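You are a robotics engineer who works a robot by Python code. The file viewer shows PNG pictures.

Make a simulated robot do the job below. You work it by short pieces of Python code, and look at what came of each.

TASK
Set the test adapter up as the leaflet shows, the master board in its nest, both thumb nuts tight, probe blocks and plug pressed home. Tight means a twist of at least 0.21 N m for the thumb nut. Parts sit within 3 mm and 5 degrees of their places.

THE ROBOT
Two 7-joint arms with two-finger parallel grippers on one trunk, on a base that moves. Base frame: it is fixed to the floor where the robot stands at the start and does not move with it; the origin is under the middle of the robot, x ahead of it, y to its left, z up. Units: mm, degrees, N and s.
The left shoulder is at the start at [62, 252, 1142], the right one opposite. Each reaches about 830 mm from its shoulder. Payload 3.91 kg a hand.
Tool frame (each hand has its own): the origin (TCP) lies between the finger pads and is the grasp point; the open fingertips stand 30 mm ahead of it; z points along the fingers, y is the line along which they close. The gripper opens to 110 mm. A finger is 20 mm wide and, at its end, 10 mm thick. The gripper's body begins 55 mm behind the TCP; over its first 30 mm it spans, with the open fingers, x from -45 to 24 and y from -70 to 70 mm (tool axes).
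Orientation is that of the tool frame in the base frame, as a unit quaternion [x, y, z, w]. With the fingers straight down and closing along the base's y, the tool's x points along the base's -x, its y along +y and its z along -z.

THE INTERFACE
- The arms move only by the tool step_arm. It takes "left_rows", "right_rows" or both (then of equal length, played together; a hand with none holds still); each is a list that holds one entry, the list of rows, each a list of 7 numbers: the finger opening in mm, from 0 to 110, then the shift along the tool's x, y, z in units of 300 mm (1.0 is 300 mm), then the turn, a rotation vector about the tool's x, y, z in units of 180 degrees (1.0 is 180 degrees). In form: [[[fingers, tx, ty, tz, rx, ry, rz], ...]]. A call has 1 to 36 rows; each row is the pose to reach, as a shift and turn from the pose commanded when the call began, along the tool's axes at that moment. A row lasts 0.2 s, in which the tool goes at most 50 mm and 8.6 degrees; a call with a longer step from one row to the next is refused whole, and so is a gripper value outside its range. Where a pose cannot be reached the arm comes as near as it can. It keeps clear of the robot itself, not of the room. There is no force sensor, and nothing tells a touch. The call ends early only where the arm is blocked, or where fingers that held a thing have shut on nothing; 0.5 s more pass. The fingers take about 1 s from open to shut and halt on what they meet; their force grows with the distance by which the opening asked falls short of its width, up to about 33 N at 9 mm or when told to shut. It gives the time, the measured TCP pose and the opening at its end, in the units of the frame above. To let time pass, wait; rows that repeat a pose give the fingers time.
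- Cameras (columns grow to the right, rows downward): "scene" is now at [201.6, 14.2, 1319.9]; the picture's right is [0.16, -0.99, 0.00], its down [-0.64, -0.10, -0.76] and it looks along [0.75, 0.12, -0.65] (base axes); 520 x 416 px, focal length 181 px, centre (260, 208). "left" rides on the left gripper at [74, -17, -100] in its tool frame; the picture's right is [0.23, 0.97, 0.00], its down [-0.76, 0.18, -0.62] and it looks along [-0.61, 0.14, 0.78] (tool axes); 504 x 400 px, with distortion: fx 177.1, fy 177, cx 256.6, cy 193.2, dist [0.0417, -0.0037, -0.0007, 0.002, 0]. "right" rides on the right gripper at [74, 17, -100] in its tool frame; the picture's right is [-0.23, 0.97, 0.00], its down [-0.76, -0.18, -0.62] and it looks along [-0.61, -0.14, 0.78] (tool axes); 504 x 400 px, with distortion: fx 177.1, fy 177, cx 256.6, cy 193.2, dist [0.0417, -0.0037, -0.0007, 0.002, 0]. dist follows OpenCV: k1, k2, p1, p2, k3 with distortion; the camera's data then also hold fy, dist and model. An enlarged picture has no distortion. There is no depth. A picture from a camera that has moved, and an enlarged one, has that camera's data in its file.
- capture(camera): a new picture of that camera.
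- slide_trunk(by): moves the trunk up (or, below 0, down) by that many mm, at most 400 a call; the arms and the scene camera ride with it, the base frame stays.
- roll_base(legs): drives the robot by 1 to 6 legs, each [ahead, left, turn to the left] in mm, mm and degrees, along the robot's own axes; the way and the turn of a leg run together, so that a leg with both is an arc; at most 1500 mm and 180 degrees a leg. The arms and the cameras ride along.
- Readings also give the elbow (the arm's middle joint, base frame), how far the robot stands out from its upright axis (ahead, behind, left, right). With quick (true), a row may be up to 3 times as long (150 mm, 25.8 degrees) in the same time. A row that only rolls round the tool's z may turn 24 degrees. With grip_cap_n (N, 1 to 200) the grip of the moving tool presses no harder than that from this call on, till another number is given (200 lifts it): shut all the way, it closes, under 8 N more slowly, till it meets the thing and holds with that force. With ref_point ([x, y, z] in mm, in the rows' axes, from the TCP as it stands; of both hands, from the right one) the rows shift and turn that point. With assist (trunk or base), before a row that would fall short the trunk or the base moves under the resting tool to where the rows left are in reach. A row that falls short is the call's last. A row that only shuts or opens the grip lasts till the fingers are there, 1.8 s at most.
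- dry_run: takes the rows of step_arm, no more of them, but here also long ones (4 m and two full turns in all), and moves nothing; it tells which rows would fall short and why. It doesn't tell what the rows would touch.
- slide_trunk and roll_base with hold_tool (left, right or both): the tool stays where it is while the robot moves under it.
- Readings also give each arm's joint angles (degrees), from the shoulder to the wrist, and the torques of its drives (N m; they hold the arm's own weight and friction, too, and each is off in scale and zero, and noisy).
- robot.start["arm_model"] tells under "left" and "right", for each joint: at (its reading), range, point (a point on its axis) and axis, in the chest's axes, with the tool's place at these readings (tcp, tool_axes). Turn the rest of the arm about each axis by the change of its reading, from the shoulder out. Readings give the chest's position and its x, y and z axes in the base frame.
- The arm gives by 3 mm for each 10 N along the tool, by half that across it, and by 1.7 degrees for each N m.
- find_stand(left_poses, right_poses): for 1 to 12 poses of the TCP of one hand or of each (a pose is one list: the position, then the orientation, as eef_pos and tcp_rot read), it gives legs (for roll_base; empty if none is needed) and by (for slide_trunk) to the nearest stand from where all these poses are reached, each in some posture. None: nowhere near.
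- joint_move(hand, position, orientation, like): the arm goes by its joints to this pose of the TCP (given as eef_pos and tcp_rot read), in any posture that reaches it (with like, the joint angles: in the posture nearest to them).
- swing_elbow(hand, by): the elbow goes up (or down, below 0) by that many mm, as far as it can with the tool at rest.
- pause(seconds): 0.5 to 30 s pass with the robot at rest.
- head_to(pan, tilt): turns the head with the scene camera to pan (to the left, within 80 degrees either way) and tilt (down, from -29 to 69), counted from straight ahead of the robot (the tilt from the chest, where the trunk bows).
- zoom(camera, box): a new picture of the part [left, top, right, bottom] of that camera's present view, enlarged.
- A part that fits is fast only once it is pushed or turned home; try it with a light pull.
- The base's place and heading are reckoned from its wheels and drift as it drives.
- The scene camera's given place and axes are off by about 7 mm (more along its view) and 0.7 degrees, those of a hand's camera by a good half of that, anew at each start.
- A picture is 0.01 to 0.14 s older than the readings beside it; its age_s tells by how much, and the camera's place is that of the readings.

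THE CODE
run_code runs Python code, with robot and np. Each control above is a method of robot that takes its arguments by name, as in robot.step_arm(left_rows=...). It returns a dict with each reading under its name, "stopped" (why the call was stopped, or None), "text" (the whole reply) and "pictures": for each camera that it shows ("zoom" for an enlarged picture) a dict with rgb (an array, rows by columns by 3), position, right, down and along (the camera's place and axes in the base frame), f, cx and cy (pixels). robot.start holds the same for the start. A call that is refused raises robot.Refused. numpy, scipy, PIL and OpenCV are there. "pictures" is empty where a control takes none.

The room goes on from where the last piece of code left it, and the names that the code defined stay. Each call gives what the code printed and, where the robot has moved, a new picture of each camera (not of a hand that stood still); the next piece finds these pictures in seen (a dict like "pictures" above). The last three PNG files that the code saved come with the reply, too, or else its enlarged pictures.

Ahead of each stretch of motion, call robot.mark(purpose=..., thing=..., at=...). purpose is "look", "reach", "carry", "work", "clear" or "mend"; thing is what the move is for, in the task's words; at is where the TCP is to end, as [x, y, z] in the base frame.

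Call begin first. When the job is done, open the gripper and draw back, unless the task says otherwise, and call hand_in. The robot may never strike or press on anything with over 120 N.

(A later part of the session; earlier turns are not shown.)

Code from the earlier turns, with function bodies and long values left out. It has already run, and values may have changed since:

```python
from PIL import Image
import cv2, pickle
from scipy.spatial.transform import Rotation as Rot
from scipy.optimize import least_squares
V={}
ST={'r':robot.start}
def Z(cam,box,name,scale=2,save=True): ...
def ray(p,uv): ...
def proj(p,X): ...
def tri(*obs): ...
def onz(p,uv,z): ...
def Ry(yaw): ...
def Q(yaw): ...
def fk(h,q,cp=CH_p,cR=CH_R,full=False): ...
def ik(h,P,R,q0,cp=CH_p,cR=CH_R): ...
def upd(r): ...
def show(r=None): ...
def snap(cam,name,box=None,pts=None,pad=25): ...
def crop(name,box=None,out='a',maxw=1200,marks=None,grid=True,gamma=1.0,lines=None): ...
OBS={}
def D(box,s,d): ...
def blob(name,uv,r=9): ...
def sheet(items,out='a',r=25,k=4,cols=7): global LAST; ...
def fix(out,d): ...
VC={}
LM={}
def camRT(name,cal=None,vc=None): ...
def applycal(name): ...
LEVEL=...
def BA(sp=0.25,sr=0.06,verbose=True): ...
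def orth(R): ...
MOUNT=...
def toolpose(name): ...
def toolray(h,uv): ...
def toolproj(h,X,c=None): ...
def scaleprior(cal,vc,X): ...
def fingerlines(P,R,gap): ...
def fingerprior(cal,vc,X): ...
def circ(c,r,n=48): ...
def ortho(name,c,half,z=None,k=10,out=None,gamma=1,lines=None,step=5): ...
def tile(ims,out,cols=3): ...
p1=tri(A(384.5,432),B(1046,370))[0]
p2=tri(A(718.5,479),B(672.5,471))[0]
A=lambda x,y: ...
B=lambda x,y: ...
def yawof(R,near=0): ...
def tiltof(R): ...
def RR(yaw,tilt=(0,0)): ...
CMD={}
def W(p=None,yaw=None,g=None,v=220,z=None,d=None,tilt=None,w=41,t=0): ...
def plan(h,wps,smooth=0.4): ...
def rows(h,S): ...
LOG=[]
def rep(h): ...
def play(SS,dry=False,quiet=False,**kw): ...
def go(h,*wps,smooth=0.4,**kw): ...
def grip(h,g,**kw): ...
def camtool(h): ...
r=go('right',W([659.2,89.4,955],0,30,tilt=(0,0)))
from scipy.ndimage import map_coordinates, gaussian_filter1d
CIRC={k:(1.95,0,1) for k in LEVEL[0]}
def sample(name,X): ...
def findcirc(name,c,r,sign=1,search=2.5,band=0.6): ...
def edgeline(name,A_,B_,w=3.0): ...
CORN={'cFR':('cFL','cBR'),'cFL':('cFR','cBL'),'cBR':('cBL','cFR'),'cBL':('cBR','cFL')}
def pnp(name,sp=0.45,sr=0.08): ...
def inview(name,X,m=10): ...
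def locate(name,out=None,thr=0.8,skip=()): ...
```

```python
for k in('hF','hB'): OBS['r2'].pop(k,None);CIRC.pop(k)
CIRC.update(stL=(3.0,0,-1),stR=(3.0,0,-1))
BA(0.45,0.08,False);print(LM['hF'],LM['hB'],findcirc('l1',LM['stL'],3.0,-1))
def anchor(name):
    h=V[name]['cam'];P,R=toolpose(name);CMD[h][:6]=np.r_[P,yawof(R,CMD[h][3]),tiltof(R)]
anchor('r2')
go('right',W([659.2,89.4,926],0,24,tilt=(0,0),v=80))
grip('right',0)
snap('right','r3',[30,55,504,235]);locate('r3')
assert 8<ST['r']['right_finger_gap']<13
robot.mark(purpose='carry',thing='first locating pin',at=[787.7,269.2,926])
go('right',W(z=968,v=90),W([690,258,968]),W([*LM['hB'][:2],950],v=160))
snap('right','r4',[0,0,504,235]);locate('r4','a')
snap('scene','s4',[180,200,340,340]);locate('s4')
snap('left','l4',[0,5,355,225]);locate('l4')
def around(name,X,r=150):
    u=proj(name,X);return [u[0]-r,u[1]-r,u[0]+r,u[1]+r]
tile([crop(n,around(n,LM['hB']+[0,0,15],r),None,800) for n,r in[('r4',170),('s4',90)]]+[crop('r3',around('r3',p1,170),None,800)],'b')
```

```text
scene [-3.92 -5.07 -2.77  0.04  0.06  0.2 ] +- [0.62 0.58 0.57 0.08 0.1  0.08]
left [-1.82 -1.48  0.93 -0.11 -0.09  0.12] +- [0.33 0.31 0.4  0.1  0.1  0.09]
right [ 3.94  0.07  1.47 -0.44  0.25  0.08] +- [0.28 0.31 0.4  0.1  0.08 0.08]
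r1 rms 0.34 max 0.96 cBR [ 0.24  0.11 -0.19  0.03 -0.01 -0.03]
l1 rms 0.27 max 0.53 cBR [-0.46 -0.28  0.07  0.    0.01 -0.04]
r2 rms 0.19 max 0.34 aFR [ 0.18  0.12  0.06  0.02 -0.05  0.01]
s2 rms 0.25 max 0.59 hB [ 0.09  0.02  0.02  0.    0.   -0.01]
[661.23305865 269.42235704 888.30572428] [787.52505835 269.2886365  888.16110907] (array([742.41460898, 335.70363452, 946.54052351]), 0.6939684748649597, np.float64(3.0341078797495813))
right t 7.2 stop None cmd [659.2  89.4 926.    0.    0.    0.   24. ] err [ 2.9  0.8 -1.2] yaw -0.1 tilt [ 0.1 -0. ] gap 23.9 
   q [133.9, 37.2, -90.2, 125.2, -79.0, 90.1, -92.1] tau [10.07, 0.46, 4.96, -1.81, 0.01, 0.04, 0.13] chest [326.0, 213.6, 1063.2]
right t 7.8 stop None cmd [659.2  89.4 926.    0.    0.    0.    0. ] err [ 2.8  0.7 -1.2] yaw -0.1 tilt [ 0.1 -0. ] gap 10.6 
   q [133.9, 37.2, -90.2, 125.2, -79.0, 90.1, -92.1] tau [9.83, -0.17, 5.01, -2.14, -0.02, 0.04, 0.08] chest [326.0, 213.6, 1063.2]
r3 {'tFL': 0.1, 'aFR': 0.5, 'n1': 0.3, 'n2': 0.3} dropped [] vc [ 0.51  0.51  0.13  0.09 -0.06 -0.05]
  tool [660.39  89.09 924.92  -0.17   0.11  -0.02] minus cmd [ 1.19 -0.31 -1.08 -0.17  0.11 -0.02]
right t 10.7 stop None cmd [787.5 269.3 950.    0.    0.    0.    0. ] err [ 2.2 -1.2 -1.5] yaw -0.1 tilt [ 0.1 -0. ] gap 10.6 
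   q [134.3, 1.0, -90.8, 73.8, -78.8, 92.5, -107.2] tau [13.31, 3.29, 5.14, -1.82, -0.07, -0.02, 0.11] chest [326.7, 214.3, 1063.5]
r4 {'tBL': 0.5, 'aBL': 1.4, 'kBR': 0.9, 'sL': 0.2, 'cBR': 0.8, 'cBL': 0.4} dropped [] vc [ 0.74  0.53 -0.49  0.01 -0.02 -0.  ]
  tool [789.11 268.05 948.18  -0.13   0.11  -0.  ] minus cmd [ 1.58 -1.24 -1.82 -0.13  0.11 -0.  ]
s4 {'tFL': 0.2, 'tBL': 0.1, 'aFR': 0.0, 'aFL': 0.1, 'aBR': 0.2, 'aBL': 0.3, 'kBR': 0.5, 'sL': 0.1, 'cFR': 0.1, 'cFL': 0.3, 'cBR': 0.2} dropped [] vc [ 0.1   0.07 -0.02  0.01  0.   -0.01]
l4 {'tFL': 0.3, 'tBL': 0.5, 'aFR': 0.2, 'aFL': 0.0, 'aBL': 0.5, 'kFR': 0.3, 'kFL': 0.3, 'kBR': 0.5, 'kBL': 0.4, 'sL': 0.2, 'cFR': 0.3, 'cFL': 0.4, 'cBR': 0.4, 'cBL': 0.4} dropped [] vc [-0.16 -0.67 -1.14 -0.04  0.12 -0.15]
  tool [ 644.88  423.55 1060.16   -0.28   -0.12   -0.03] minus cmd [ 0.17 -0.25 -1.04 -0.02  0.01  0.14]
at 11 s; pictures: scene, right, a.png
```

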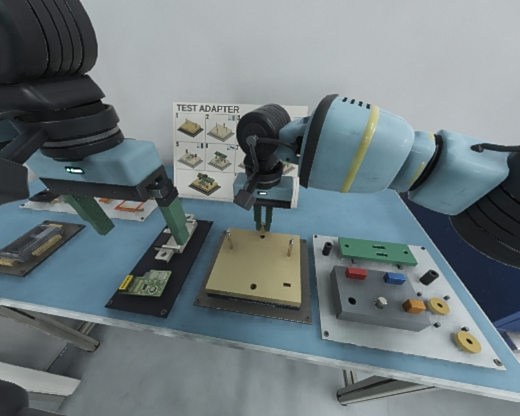

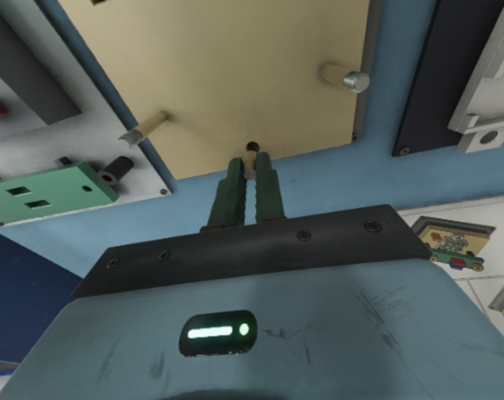

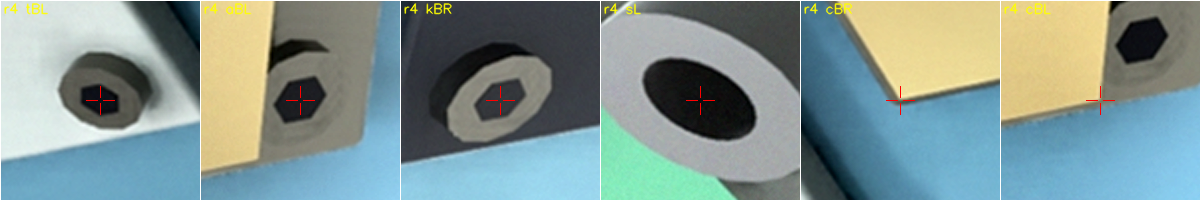

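View /workdir/runs/start0/b.png

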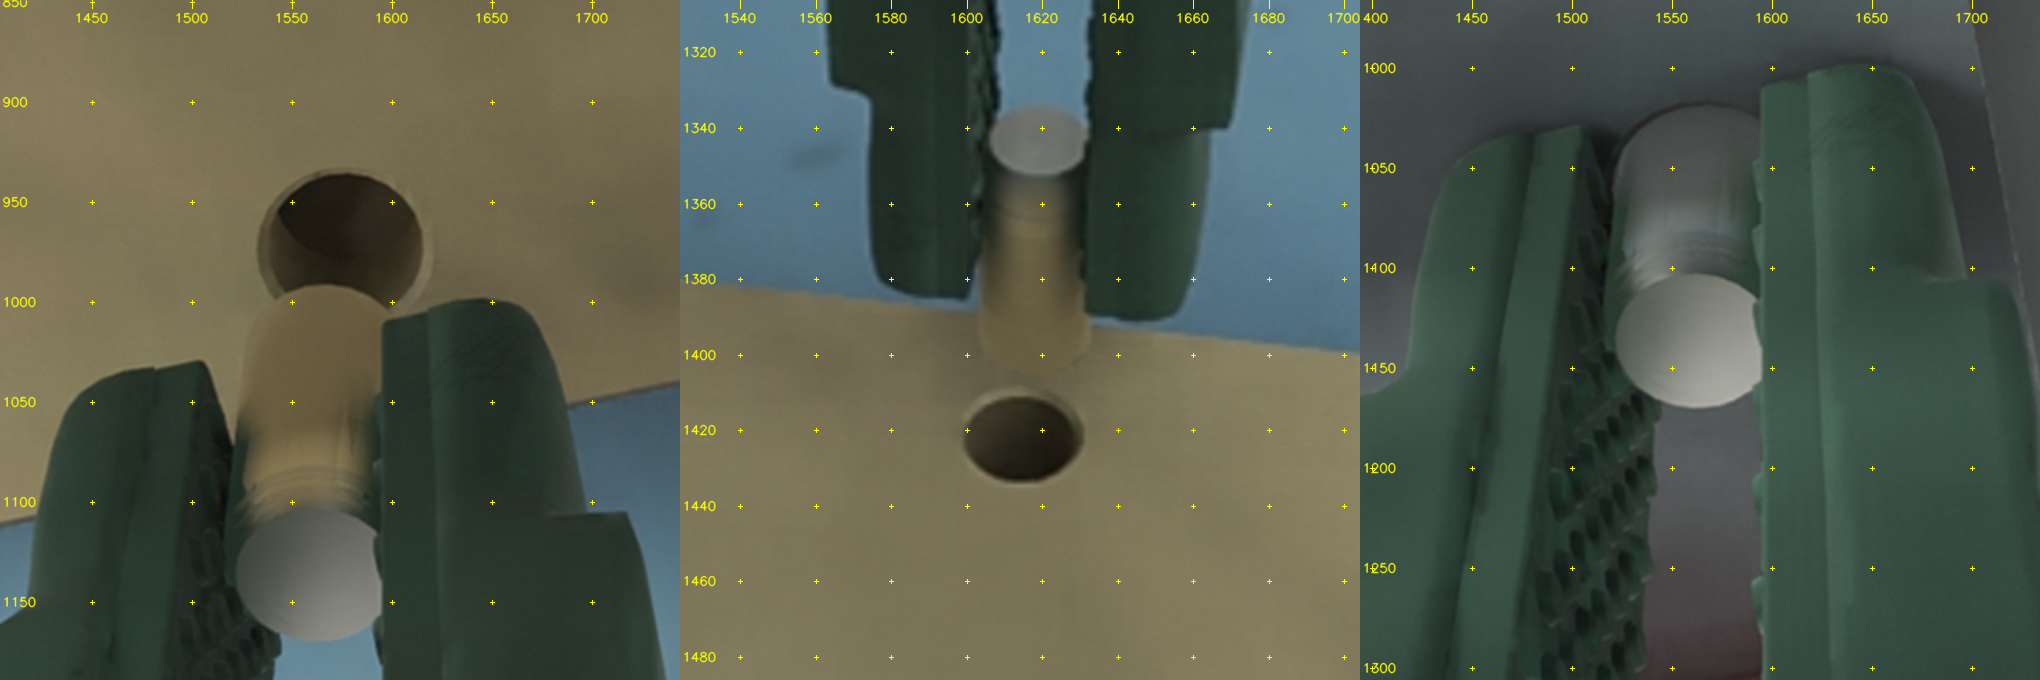

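```python
T,_=tri(('r4',(1561,1136.5)),('s4',(1619.5,1343.3)));print(T,_)
P,R=toolpose('r4');print('in tool',R.T@(T-P),'offset to hole',LM['hB']-T)
def cyl(top,r,L,rt=None): return [circ(top,rt or r),(circ(np.array(top)-[0,0,L],rt or r),1)]+([(circ(np.array(top)-[0,0,L-1],r),2)] if rt else [])
ls=cyl(T,6,28,5.1)+[circ(LM['hB'],6.9)]
tile([crop(n,around(n,LM['hB']+[0,0,20],r),None,800,lines=ls) for n,r in[('r4',130),('s4',70)]],'b')
```

```text
[788.  267.8 933.2] [0.0, 0.0]
in tool [ 1.1060216  -0.28478959 14.9773688 ] offset to hole [ -0.47494165   1.4886365  -45.03889093]
at 11 s; pictures: b.png
```

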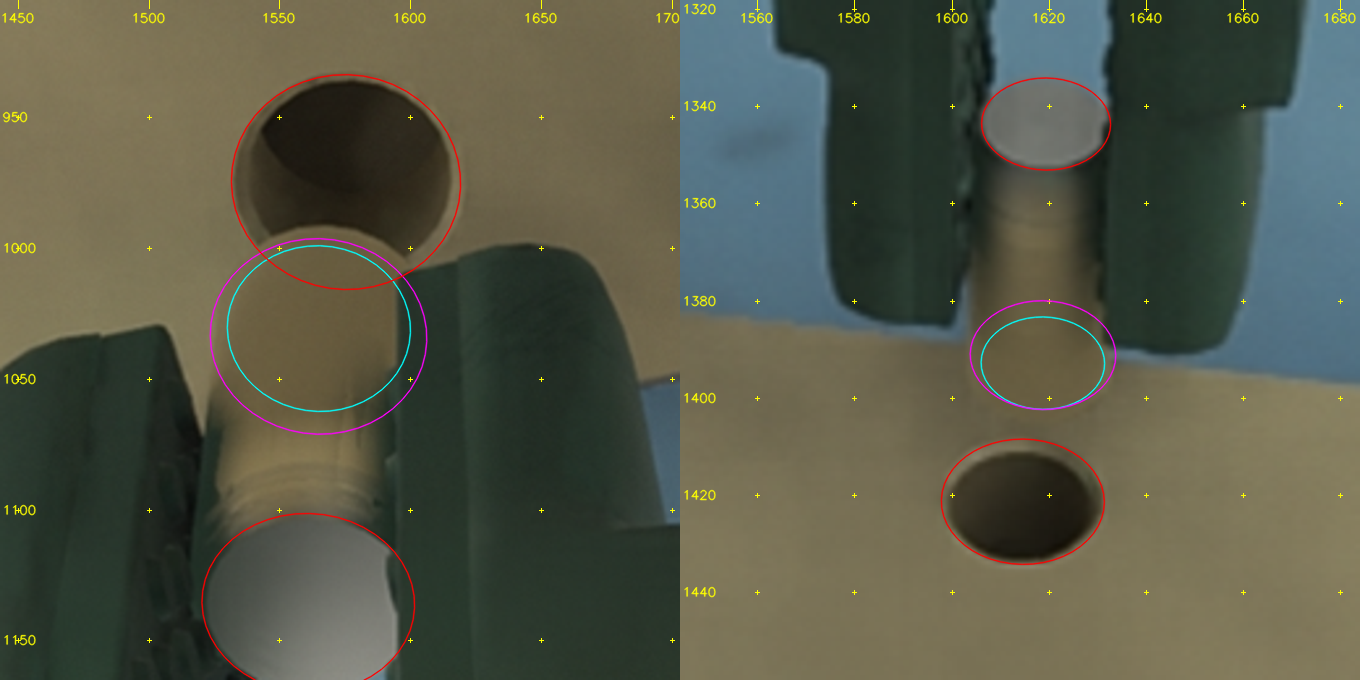

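```python
go('right',W(d=[-0.5,1.45,-8],v=40),W(d=[0,0,-19.3],v=22))
snap('right','r5',[0,0,504,235]);locate('r5')
snap('scene','s5',[180,200,340,340]);locate('s5')
P,R=toolpose('r5');T=P+R@[1.1,-0.28,14.98];print(T)
ls=[circ(T,5.1),circ(LM['hB'],6.9)]
tile([crop(n,around(n,LM['hB']+[0,0,10],r),None,800,lines=ls) for n,r in[('r5',130),('s5',70)]],'b')
```

```text
right t 12.6 stop None cmd [787.  270.7 922.7   0.    0.    0.    0. ] err [ 2.1 -1.  -1.1] yaw -0.1 tilt [ 0.1 -0. ] gap 10.6 
   q [131.9, 1.0, -92.2, 74.8, -80.7, 90.3, -106.5] tau [12.78, 2.74, 5.25, -1.59, -0.05, 0.03, 0.1] chest [326.7, 214.3, 1063.5]
r5 {'tBL': 0.7, 'kBR': 0.4, 'sL': 0.2, 'cBR': 1.0, 'cBL': 0.4} dropped [] vc [ 0.68  0.82  0.12  0.01 -0.    0.03]
  tool [788.65 269.61 921.47  -0.15   0.11  -0.06] minus cmd [ 1.62 -1.13 -1.23 -0.15  0.11 -0.06]
s5 {'tFL': 0.2, 'tBL': 0.1, 'aFR': 0.1, 'aFL': 0.0, 'aBR': 0.2, 'aBL': 0.3, 'kBR': 0.5, 'sL': 0.1, 'stL': 0.3, 'cFR': 0.1, 'cFL': 0.4, 'cBR': 0.2} dropped [] vc [ 0.1   0.07 -0.03 -0.    0.   -0.01]
[787.56439732 269.35952418 906.4893232 ]
at 13 s; pictures: scene, right, b.png
```

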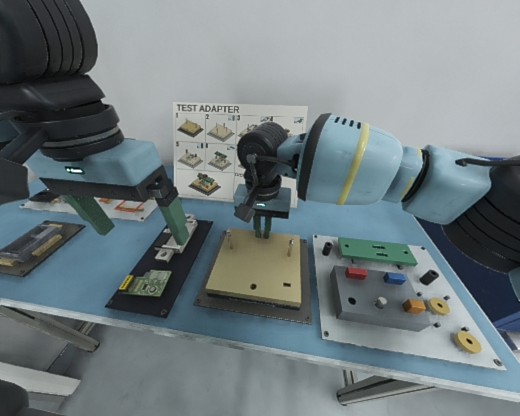

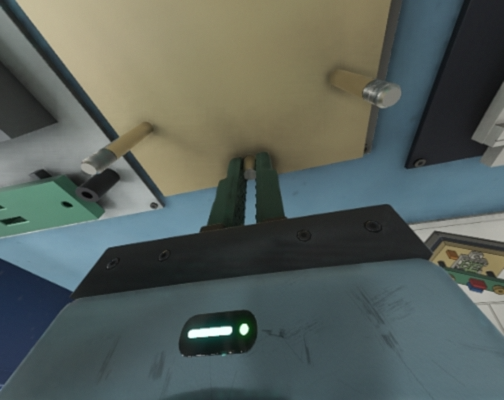

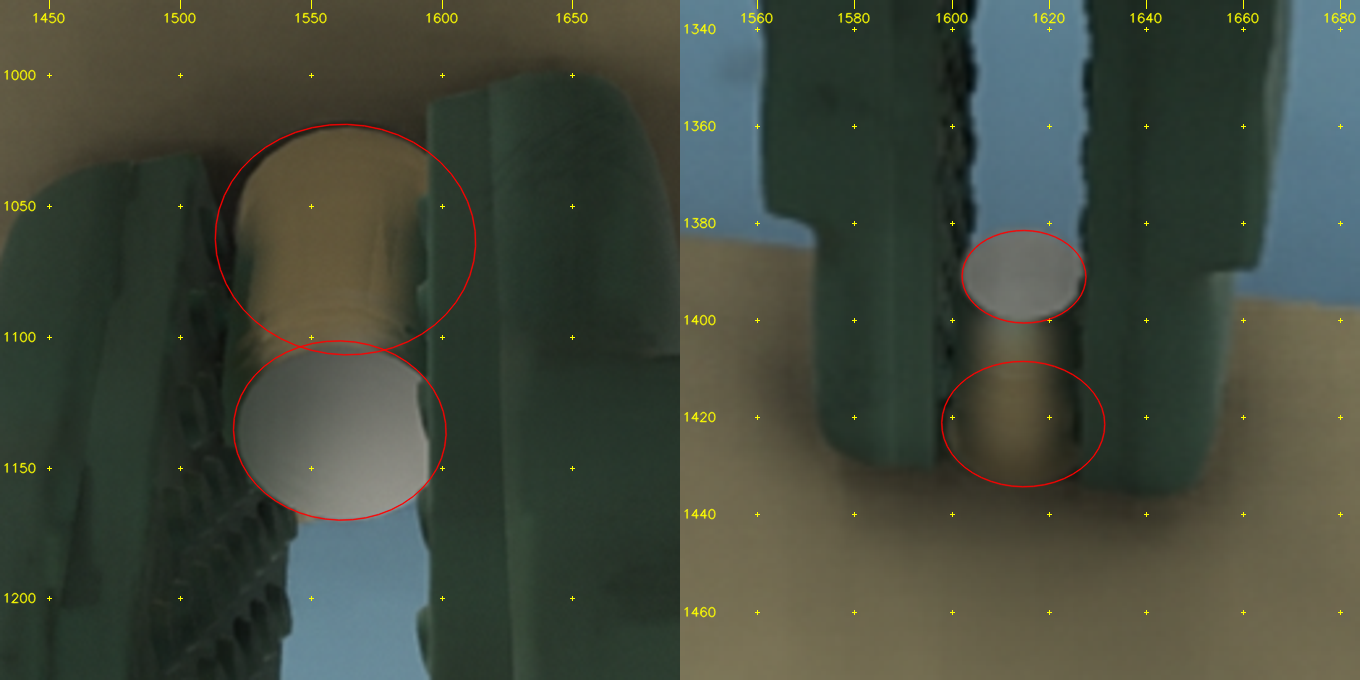

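```python
anchor('r5');CMD['right'][2]-=0.2
robot.mark(purpose='clear',thing='first locating pin',at=[788.6,269.6,952])
grip('right',24,quiet=True)
robot.mark(purpose='reach',thing='second locating pin',at=[659.1,44.4,925.5])
go('right',W(z=958,v=110),W([690,255,965]),W([659.1,44.4,962]),W(z=925.5,v=70))
snap('right','r6',[30,55,504,235]);locate('r6')
grip('right',0)
assert 8<ST['r']['right_finger_gap']<13
robot.mark(purpose='carry',thing='second locating pin',at=[661.2,269.4,921.5])
go('right',W(z=968,v=100),W([661,200,965]),W([*LM['hF'][:2],946],v=150))
snap('right','r7',[0,0,504,235]);locate('r7')
snap('scene','s7',[180,200,340,340]);locate('s7')
snap('left','l7',[0,5,355,225]);locate('l7')
P,R=toolpose('r6');off=R.T@(p2-P);off[1]=-0.28;print(off)
P,R=toolpose('r7');T=P+R@off;print(T,LM['hF']-T)
ls=cyl(T,6,30,5.1)+[circ(LM['hF'],6.9)]
tile([crop(n,around(n,LM['hF']+[0,0,20],r),None,700,lines=ls) for n,r in[('r7',130),('s7',90),('l7',150)]],'b')
```

```text
right t 16.3 stop None cmd [659.1  44.4 925.5  -0.2   0.1  -0.1  24. ] err [-0.3  1.4 -1.1] yaw -0.1 tilt [ 0.1 -0. ] gap 24.5 
   q [133.0, 45.6, -89.0, 128.6, -79.2, 91.9, -96.9] tau [9.61, -0.96, 4.77, -1.83, -0.02, 0.02, 0.12] chest [327.3, 213.9, 1063.5]
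r6 {'tFL': 0.1, 'tFR': 0.4, 'aFR': 0.9, 'n1': 0.2, 'n2': 0.6, 'cFR': 0.6} dropped [] vc [-0.18  0.13 -0.13  0.03  0.01 -0.04]
  tool [657.85  44.77 925.44  -0.17   0.15   0.07] minus cmd [-1.25  0.37 -0.06 -0.02  0.04  0.13]
right t 16.9 stop None cmd [659.1  44.4 925.5  -0.2   0.1  -0.1   0. ] err [-0.4  1.4 -1. ] yaw -0.1 tilt [ 0.1 -0. ] gap 10.6 
   q [133.0, 45.6, -89.0, 128.6, -79.2, 91.9, -96.9] tau [9.58, -0.9, 4.53, -1.98, 0.03, 0.03, 0.08] chest [327.3, 213.9, 1063.5]
right t 19.6 stop None cmd [661.2 269.4 946.   -0.2   0.1  -0.1   0. ] err [-0.8  2.4  1.8] yaw -0.1 tilt [ 0.1 -0. ] gap 10.6 
   q [137.1, 4.9, -89.3, 101.9, -75.7, 88.9, -83.2] tau [10.9, 2.81, 5.49, -2.21, -0.08, -0.06, 0.13] chest [327.1, 213.5, 1062.6]
r7 {'tFL': 0.3, 'aFR': 0.2, 'aFL': 0.2, 'cFR': 0.3, 'cFL': 0.5} dropped [] vc [ 0.22  1.27  1.1   0.09 -0.02 -0.02]
  tool [659.87 270.02 947.13  -0.18   0.16  -0.06] minus cmd [-1.36  0.6   1.13 -0.03  0.05  0.01]
s7 {'tFL': 0.2, 'tBL': 0.3, 'aFR': 0.1, 'aFL': 0.2, 'aBR': 0.1, 'kBR': 0.5, 'sL': 0.1, 'cFR': 0.2, 'cBR': 0.2} dropped [] vc [ 0.12  0.09 -0.02  0.    0.01 -0.  ]
l7 {'tFL': 0.4, 'aFR': 0.3, 'aFL': 0.1, 'aBL': 0.6, 'kFR': 0.3, 'kFL': 0.2, 'kBR': 0.6, 'kBL': 0.4, 'cFR': 0.2, 'cFL': 0.4, 'cBL': 0.4} dropped [] vc [-0.25 -0.67 -1.15 -0.05  0.12 -0.15]
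  tool [ 644.88  423.55 1060.15   -0.27   -0.13   -0.03] minus cmd [ 0.17 -0.25 -1.06 -0.01  0.01  0.14]
[-1.26507174 -0.28       14.938156  ]
[661.15148536 269.77580029 932.19458658] [  0.08157328  -0.35344325 -43.8888623 ]
at 20 s; pictures: scene, right, b.png
```

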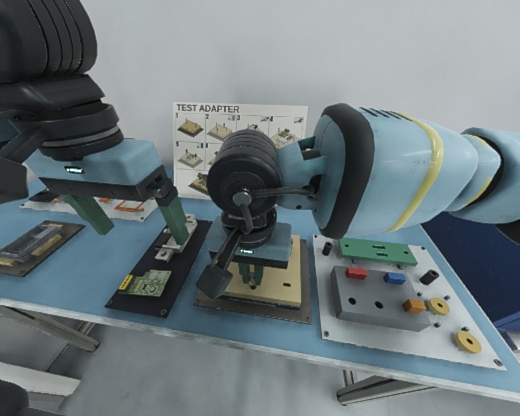

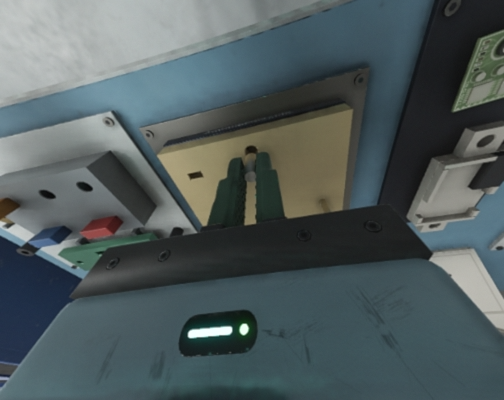

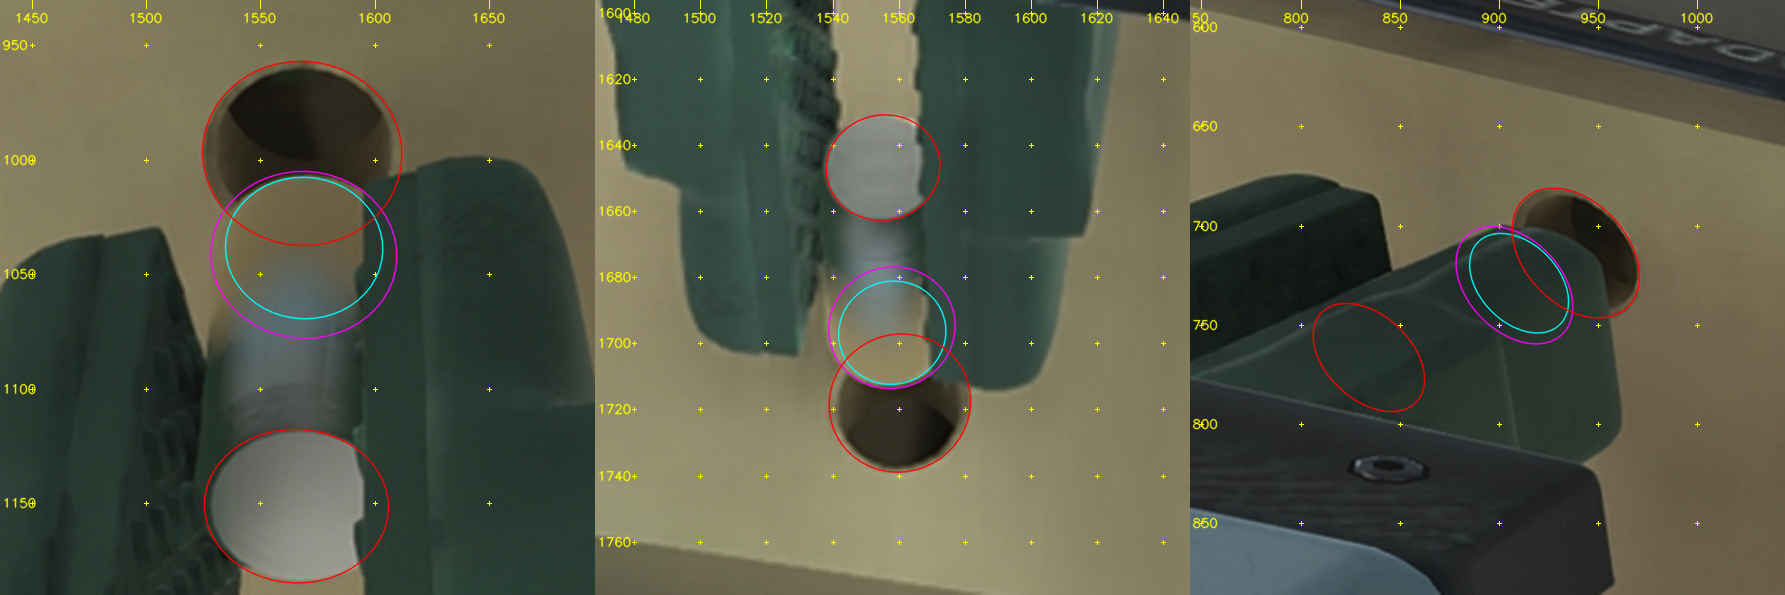

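```python
go('right',W(d=[0.05,-0.35,-7],v=40),W(d=[0,0,-18.6],v=24))
snap('right','r8',[0,0,504,235]);locate('r8')
snap('scene','s8',[100,200,340,340]);locate('s8')
P,R=toolpose('r8');T=P+R@off;print(T,LM['hF']-T)
ls=[circ(T,5.1),circ(LM['hF'],6.9)]
tile([crop(n,around(n,LM['hF']+[0,0,10],r),None,600,lines=ls) for n,r in[('r8',130),('s8',90)]],'a')
BA(0.5,0.08,False)
tile([ortho(n,[775,490,876.2],(82,45),k=7,step=10) for n in('l1','r8','s1')],'b')
tile([ortho(n,[648,492,870.3],(40,52),k=9,step=10) for n in('l1','s1')],'c')
```

```text
right t 21.2 stop None cmd [661.3 269.1 920.4  -0.2   0.1  -0.1   0. ] err [-1.7  1.   1.1] yaw -0.0 tilt [0.1 0.2] gap 10.6 
   q [134.8, 4.9, -91.3, 102.8, -78.3, 87.1, -82.8] tau [11.19, 3.99, 5.37, -3.04, -0.44, -0.02, 0.08] chest [326.8, 213.5, 1062.6]
r8 {'tFL': 0.2, 'aFR': 0.1, 'aFL': 0.1, 'cFR': 0.2, 'cFL': 0.4} dropped [] vc [ 0.11  0.76  0.44  0.08 -0.01 -0.03]
  tool [660.13 269.62 921.64  -0.17   0.11   0.13] minus cmd [-1.16  0.55  1.24 -0.02 -0.    0.2 ]
s8 {'tFL': 0.2, 'aFR': 0.0, 'aFL': 0.2, 'aBR': 0.0, 'kFR': 0.1, 'kFL': 0.1, 'kBR': 0.5, 'cFR': 0.1, 'cBR': 0.2} dropped [] vc [ 0.09  0.07 -0.04  0.    0.01 -0.  ]
[661.35722801 269.36858706 906.69823509] [ -0.12416937   0.05376998 -18.39251081]
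scene [-3.86 -5.38 -3.01  0.01  0.07  0.22] +- [0.5  0.45 0.46 0.06 0.07 0.06]
left [-1.88 -1.43  1.08 -0.03 -0.14  0.21] +- [0.27 0.26 0.38 0.07 0.07 0.07]
right [ 4.1   0.27  1.14 -0.42  0.24  0.13] +- [0.23 0.26 0.39 0.07 0.06 0.06]
s7 rms 0.11 max 0.22 kBR [ 0.06  0.05  0.02 -0.    0.   -0.  ]
l7 rms 0.14 max 0.19 aBL [-0.35 -0.78 -0.63 -0.04  0.07 -0.08]
r8 rms 0.06 max 0.09 cFL [-0.03  0.49  0.43  0.04 -0.   -0.  ]
s8 rms 0.09 max 0.20 kBR [ 0.04  0.02 -0.    0.    0.01 -0.  ]
at 21 s; pictures: scene, right, a.png, b.png, c.png
```

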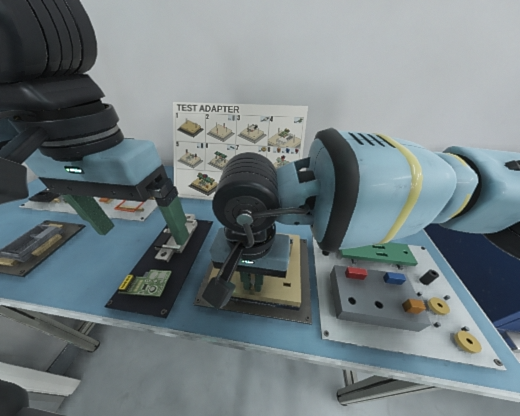

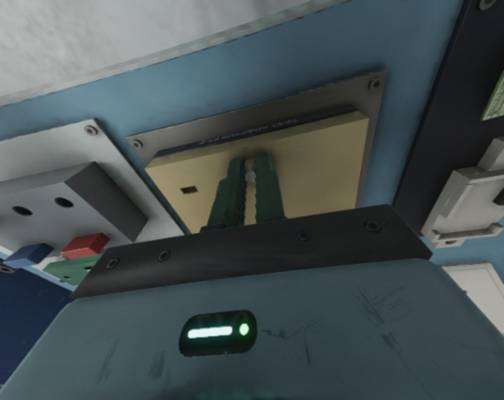

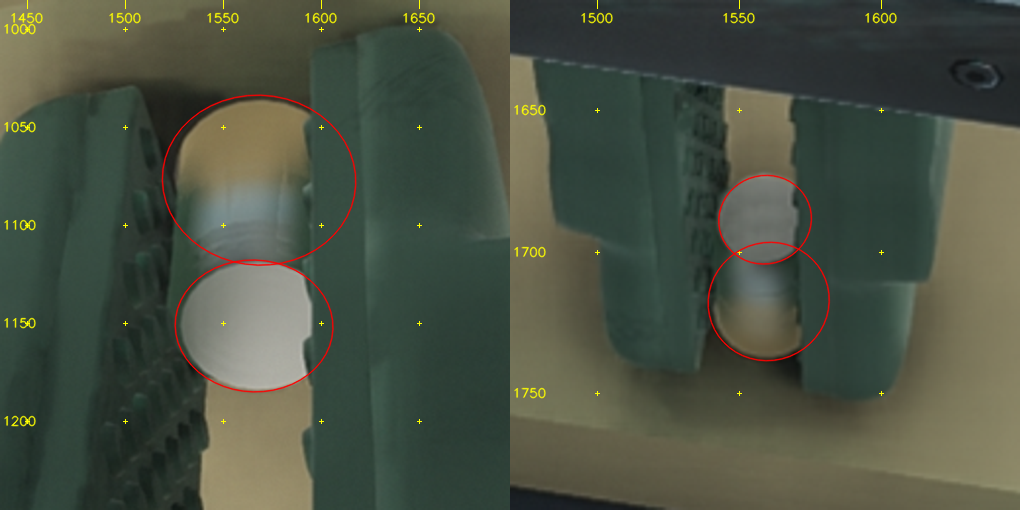

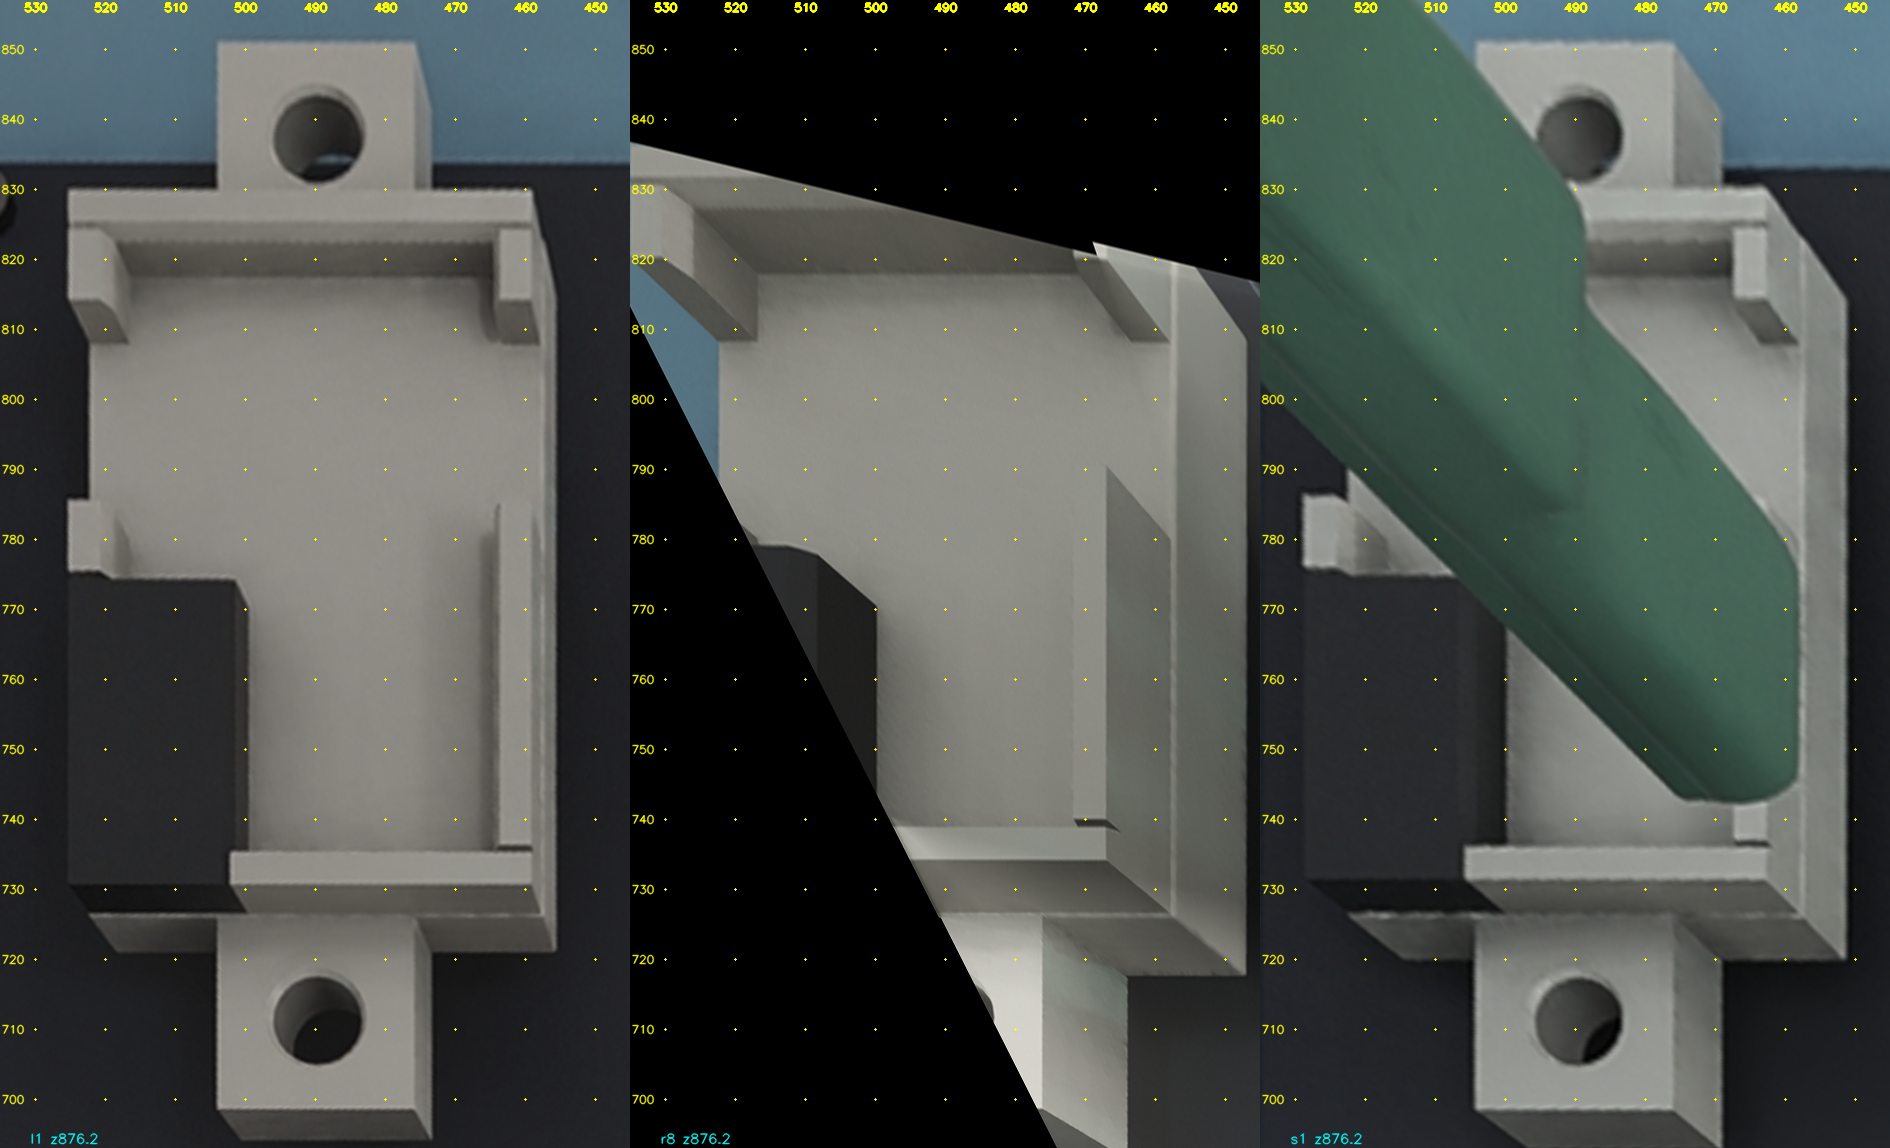

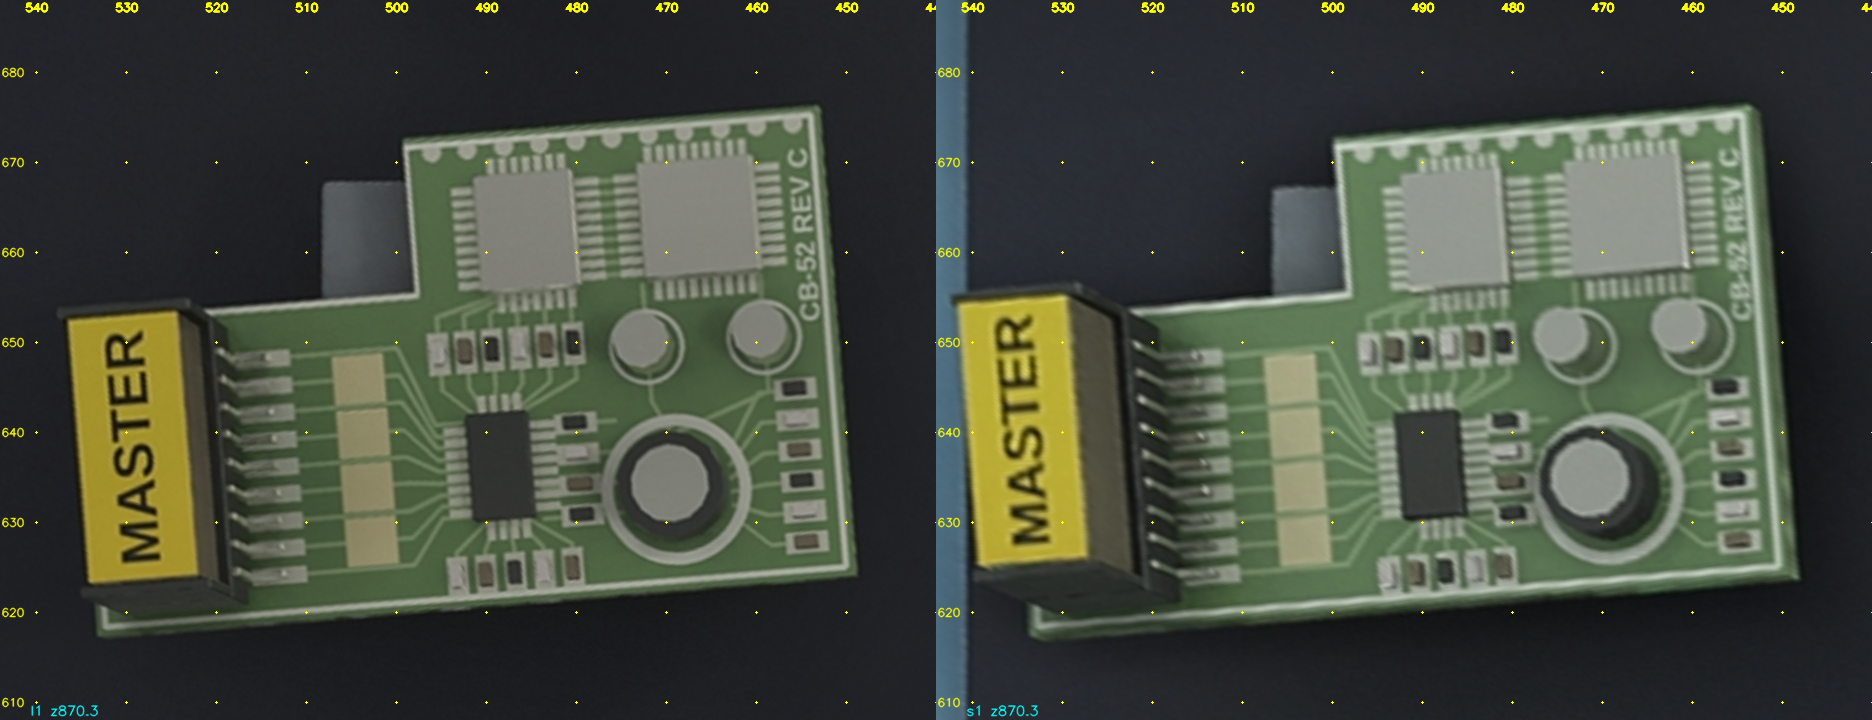

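```python
NC=(LM['eF']+LM['eB'])/2;AC=(LM['hF']+LM['hB'])/2;print(NC,AC,LM['eB']-LM['eF'],LM['hB']-LM['hF'])
robot.mark(purpose='clear',thing='second locating pin',at=[700,55,1030])
grip('right',24,quiet=True)
SS={'right':plan('right',[W(z=965,v=110),W([680,170,1020]),W([700,55,1030],g=34)]),'left':plan('left',[W(t=0.3),W([NC[0]-8,NC[1]-5,965],0,84,tilt=(0,0),v=170),W([NC[0],NC[1],928],v=80)])}
play(SS,dry=True)
robot.mark(purpose='reach',thing='nest',at=[NC[0],NC[1],898.5])
play(SS)
snap('left','l9',[0,0,504,235]);locate('l9')
snap('scene','s9',[100,200,340,340]);locate('s9')
snap('right','r9',[60,0,504,235]);locate('r9')
for k in('hF','hB'):
    c=LM[k]+[0,0,18.2];o=[(n,proj(n,findcirc(n,c,5.1,-1)[0])) for n in('s9','r9')];print(k,LM[k],tri(*o))
crop('l9',[1000,500,2300,1500],'a',1100,lines=fingerlines(*toolpose('l9'),84))
crop('s9',[950,1200,1900,1900],'b',1200,lines=[circ(LM[k]+[0,0,18.2],5.1) for k in('hF','hB')])
```

```text
[774.66135916 489.55133701 876.14447372] [724.17659738 269.19250497 888.57401678] [126.36136215  -0.01509782  -0.06635634] [126.26984159  -0.18428557  -0.15681832]
11 rows: every row is in reach
right t 25.1 stop None cmd [ 700.    55.  1030.    -0.2    0.1   -0.1   34. ] err [-0.5  1.7 -1. ] yaw -0.2 tilt [0.2 0.2] gap 33.4 
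   q [140.7, 39.3, -81.5, 112.5, -68.8, 102.3, -103.5] tau [10.6, -1.69, 4.87, -3.24, 0.01, 0.06, 0.1] chest [326.6, 213.4, 1064.4]
left t 25.1 stop None cmd [774.7 489.6 928.    0.    0.    0.   84. ] err [-1.5 -0.7 -0.3] yaw 0.1 tilt [-0.1  0.2] gap 83.9 
   q [127.6, 53.5, -85.3, 105.7, 95.5, -97.5, 53.2] tau [16.5, -1.78, 8.56, -1.09, 0.04, 0.09, -0.17] chest [326.6, 213.4, 1064.4]
l9 {'aBL': 0.3, 'kBR': 0.0, 'kBL': 0.3, 'cBL': 0.3} dropped [] vc [ 0.19 -0.91  0.32 -0.07 -0.05 -0.08]
  tool [774.36 488.84 926.9    0.11  -0.28   0.34] minus cmd [-0.3  -0.71 -1.1   0.11 -0.28  0.34]
s9 {'tFL': 0.1, 'tBL': 0.1, 'aFR': 0.0, 'aFL': 0.1, 'aBR': 0.1, 'aBL': 0.1, 'kFR': 0.1, 'kFL': 0.1, 'kBR': 0.1, 'kBL': 0.1, 'sL': 0.0, 'cFR': 0.1, 'cFL': 0.3, 'cBR': 0.1} dropped [] vc [ 0.05 -0.04  0.05  0.    0.   -0.  ]
r9 {'tFL': 0.1, 'tFR': 0.3, 'tBL': 0.2, 'aFR': 0.1, 'aBR': 0.4, 'n1': 0.2, 'n2': 0.2, 'sL': 0.4, 'sR': 0.1, 'cFR': 0.5, 'cBR': 0.2, 'cBL': 0.4} dropped [] vc [ 0.03  0.26  0.31  0.09 -0.04  0.05]
  tool [ 699.08   55.36 1030.4    -0.09    0.35    0.24] minus cmd [-0.92  0.36  0.4   0.06  0.24  0.31]
hF [661.04167658 269.28464776 888.65242593] (array([661.8, 269.6, 905.2]), [0.0, 0.0])
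hB [787.31151818 269.10036219 888.49560762] (array([788.3, 269.6, 905.5]), [0.1, 0.1])
a l9 [1000, 500, 2300, 1500] scale 0.846
b s9 [950, 1200, 1900, 1900] scale 1.263
at 25 s; pictures: scene, right, left, a.png, b.png
```

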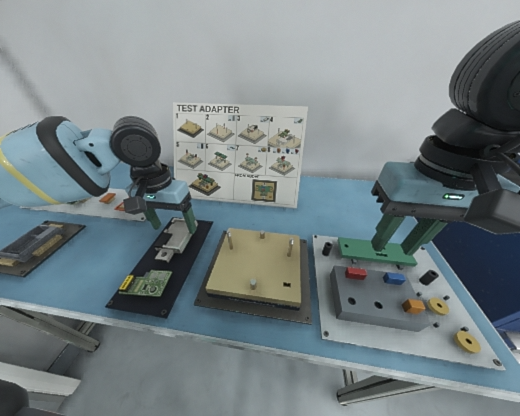

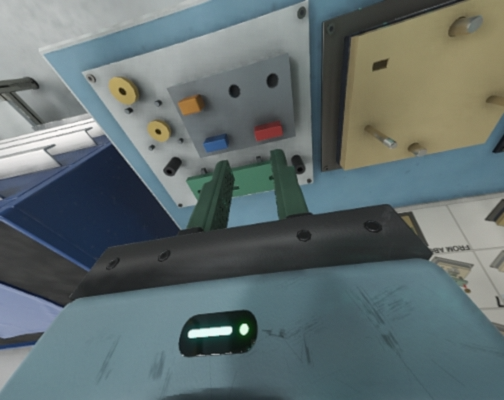

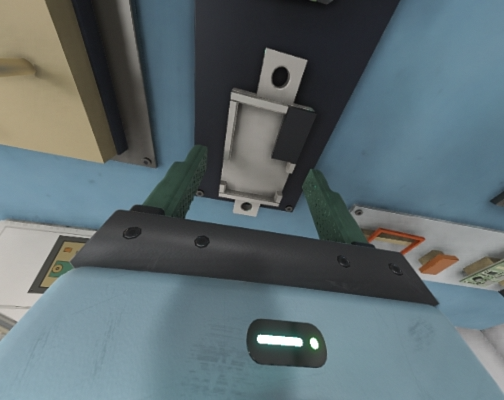

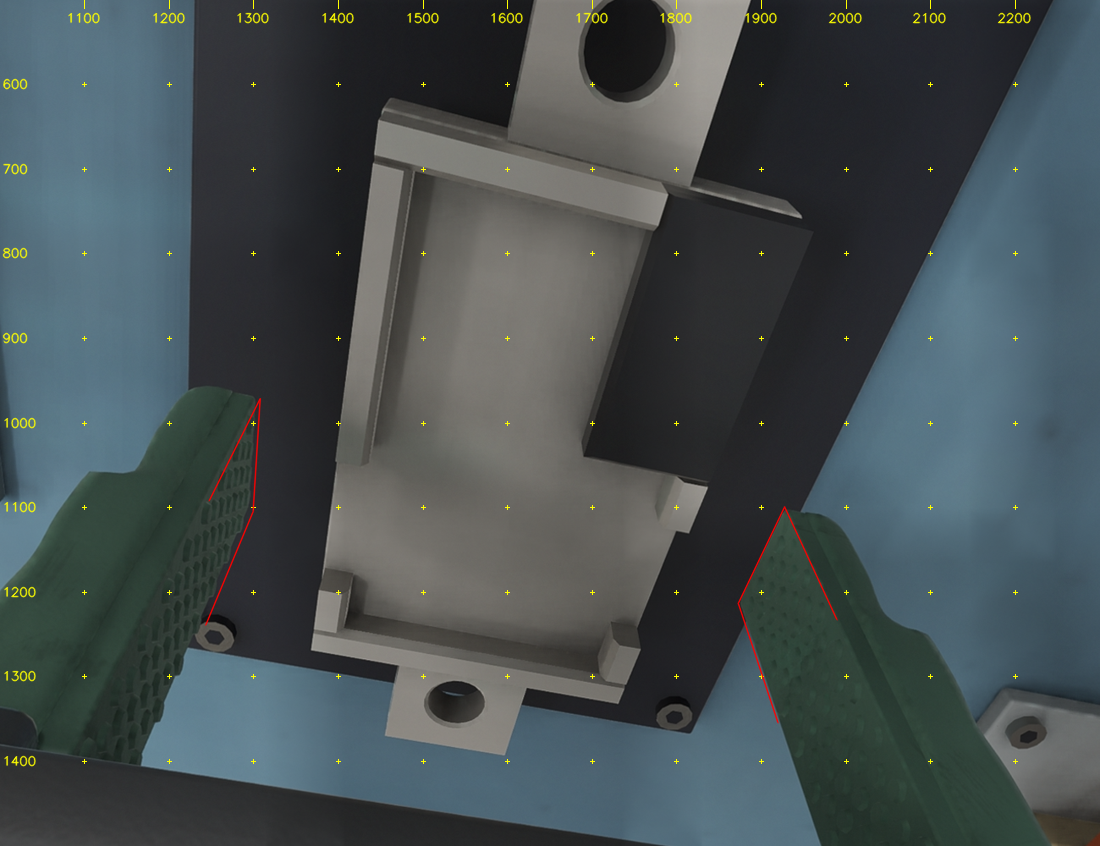

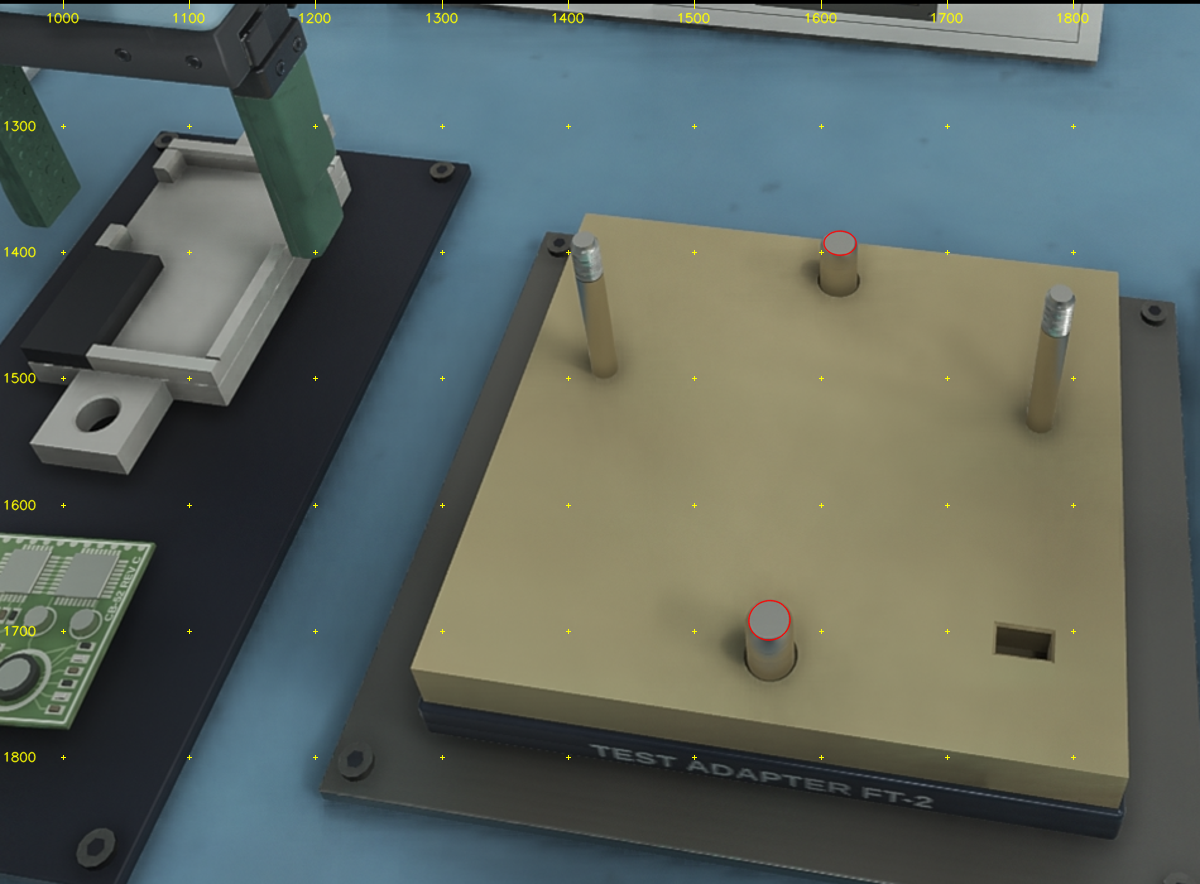

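```python
anchor('l9');CMD['left'][4:6]=[-0.2,0.25]
go('left',W([NC[0],NC[1],898.5],0,76,tilt=(0,0),v=70))
snap('left','l10',[0,0,504,235]);locate('l10')
grip('left',0)
assert 60<ST['r']['left_finger_gap']<66
robot.mark(purpose='carry',thing='nest',at=[AC[0],AC[1],921])
wp=[W(z=925,v=70),W([768,470,1000],-40),W([AC[0],AC[1]+6,1000],-168),W([AC[0],AC[1],985],-180.08),W(z=947,v=60)]
go('left',*wp,dry=True)
go('left',*wp)
snap('left','l11',[0,0,504,235]);locate('l11')
snap('scene','s11',[100,200,340,340]);locate('s11')
snap('right','r11',[60,0,504,235]);locate('r11')
BA(0.5,0.08,False)
crop('l11',[1000,350,2300,1500],'a',1200)
crop('s11',[1250,1250,1900,1850],'b',1100)
```

```text
left t 26.4 stop None cmd [774.7 489.6 898.5   0.   -0.    0.   76. ] err [-1.5  0.1  0.6] yaw 0.2 tilt [ 0.3 -0.1] gap 76.7 
   q [124.7, 53.8, -86.4, 106.7, 92.3, -95.0, 53.4] tau [16.83, -0.88, 8.54, -0.34, 0.02, 0.09, -0.23] chest [326.6, 213.4, 1064.4]
l10 {'aBL': 0.3, 'kBL': 0.8, 'cBL': 0.3} dropped [] vc [ 1.02 -0.74 -0.7  -0.07 -0.01 -0.04]
  tool [775.12 489.37 899.11   0.17   0.34  -0.09] minus cmd [ 0.46 -0.18  0.61  0.17  0.34 -0.09]
left t 27.4 stop None cmd [774.7 489.6 898.5   0.   -0.    0.    0. ] err [-1.5  0.1  0.6] yaw 0.2 tilt [ 0.3 -0.1] gap 64.2 
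   q [124.7, 53.8, -86.3, 106.6, 92.3, -94.9, 53.4] tau [16.8, -0.65, 9.1, -0.83, 0.02, 0.03, -0.23] chest [326.6, 213.4, 1064.4]
30 rows: left hand would fall short: row 27, 28, 29, 30 (row 27: joint 1, 7 at its end (1 is at the shoulder); short by 2.0 mm and 72.0 degrees; another posture of the arm reaches the last pose; with assist the robot looks for a place from which the rows are in reach)
left t 33.7 stop None cmd [ 724.2  269.2  947.  -180.1   -0.     0.     0. ] err [-2.3 -0.6 -0.1] yaw -180.1 tilt [-0.  -0.1] gap 64.2 
   q [129.3, 23.3, -83.1, 106.0, 98.3, -97.4, -96.2] tau [18.98, 0.06, 9.55, -1.14, -0.01, 0.13, -0.13] chest [326.8, 213.4, 1064.0]
l11 {'tBL': 1.2, 'aBR': 0.1, 'kFR': 0.3, 'sL': 0.2, 'cBR': 1.9} dropped [] vc [ 1.3  -3.14 -0.16 -0.03  0.   -0.1 ]
  tool [ 723.71  268.62  946.25 -180.09    0.02   -0.14] minus cmd [-0.46 -0.57 -0.75 -0.01  0.02 -0.14]
s11 {'tFL': 0.0, 'tBL': 0.1, 'aFR': 0.0, 'aFL': 0.1, 'aBR': 0.1, 'aBL': 0.1, 'kFR': 0.0, 'kFL': 0.1, 'kBR': 0.2, 'kBL': 0.3, 'sL': 0.1, 'cFR': 0.1, 'cFL': 0.3, 'cBR': 0.0} dropped [] vc [ 0.09  0.    0.02 -0.    0.01 -0.  ]
r11 {'tFL': 0.0, 'tFR': 0.2, 'tBL': 0.3, 'aFR': 0.1, 'aBR': 0.3, 'n1': 0.3, 'n2': 0.2, 'sL': 0.3, 'sR': 0.2, 'cBR': 0.1} dropped [] vc [ 0.12  0.39  0.26  0.06 -0.04  0.04]
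  tool [ 699.16   55.43 1030.36   -0.1     0.32    0.24] minus cmd [-0.84  0.43  0.36  0.05  0.22  0.31]
scene [-4.14 -5.37 -3.55  0.01  0.03  0.18] +- [0.44 0.4  0.41 0.05 0.06 0.05]
left [-1.67 -1.52  0.77 -0.05 -0.16  0.19] +- [0.23 0.23 0.34 0.06 0.06 0.06]
right [ 4.18  0.19  0.66 -0.45  0.3   0.09] +- [0.23 0.23 0.37 0.06 0.05 0.05]
l10 rms 0.19 max 0.28 kBL [ 0.74 -0.37 -0.68 -0.04  0.   -0.01]
l11 rms 0.38 max 0.73 cBR [ 0.74 -2.69 -0.1  -0.03 -0.01 -0.05]
s11 rms 0.12 max 0.25 cFL [ 0.09  0.01  0.03 -0.    0.01 -0.  ]
r11 rms 0.18 max 0.40 tBL [ 0.11  0.48  0.22  0.06 -0.03  0.04]
a l11 [1000, 350, 2300, 1500] scale 0.887
b s11 [1250, 1250, 1900, 1850] scale 1.558
at 34 s; pictures: scene, left, a.png, b.png
```

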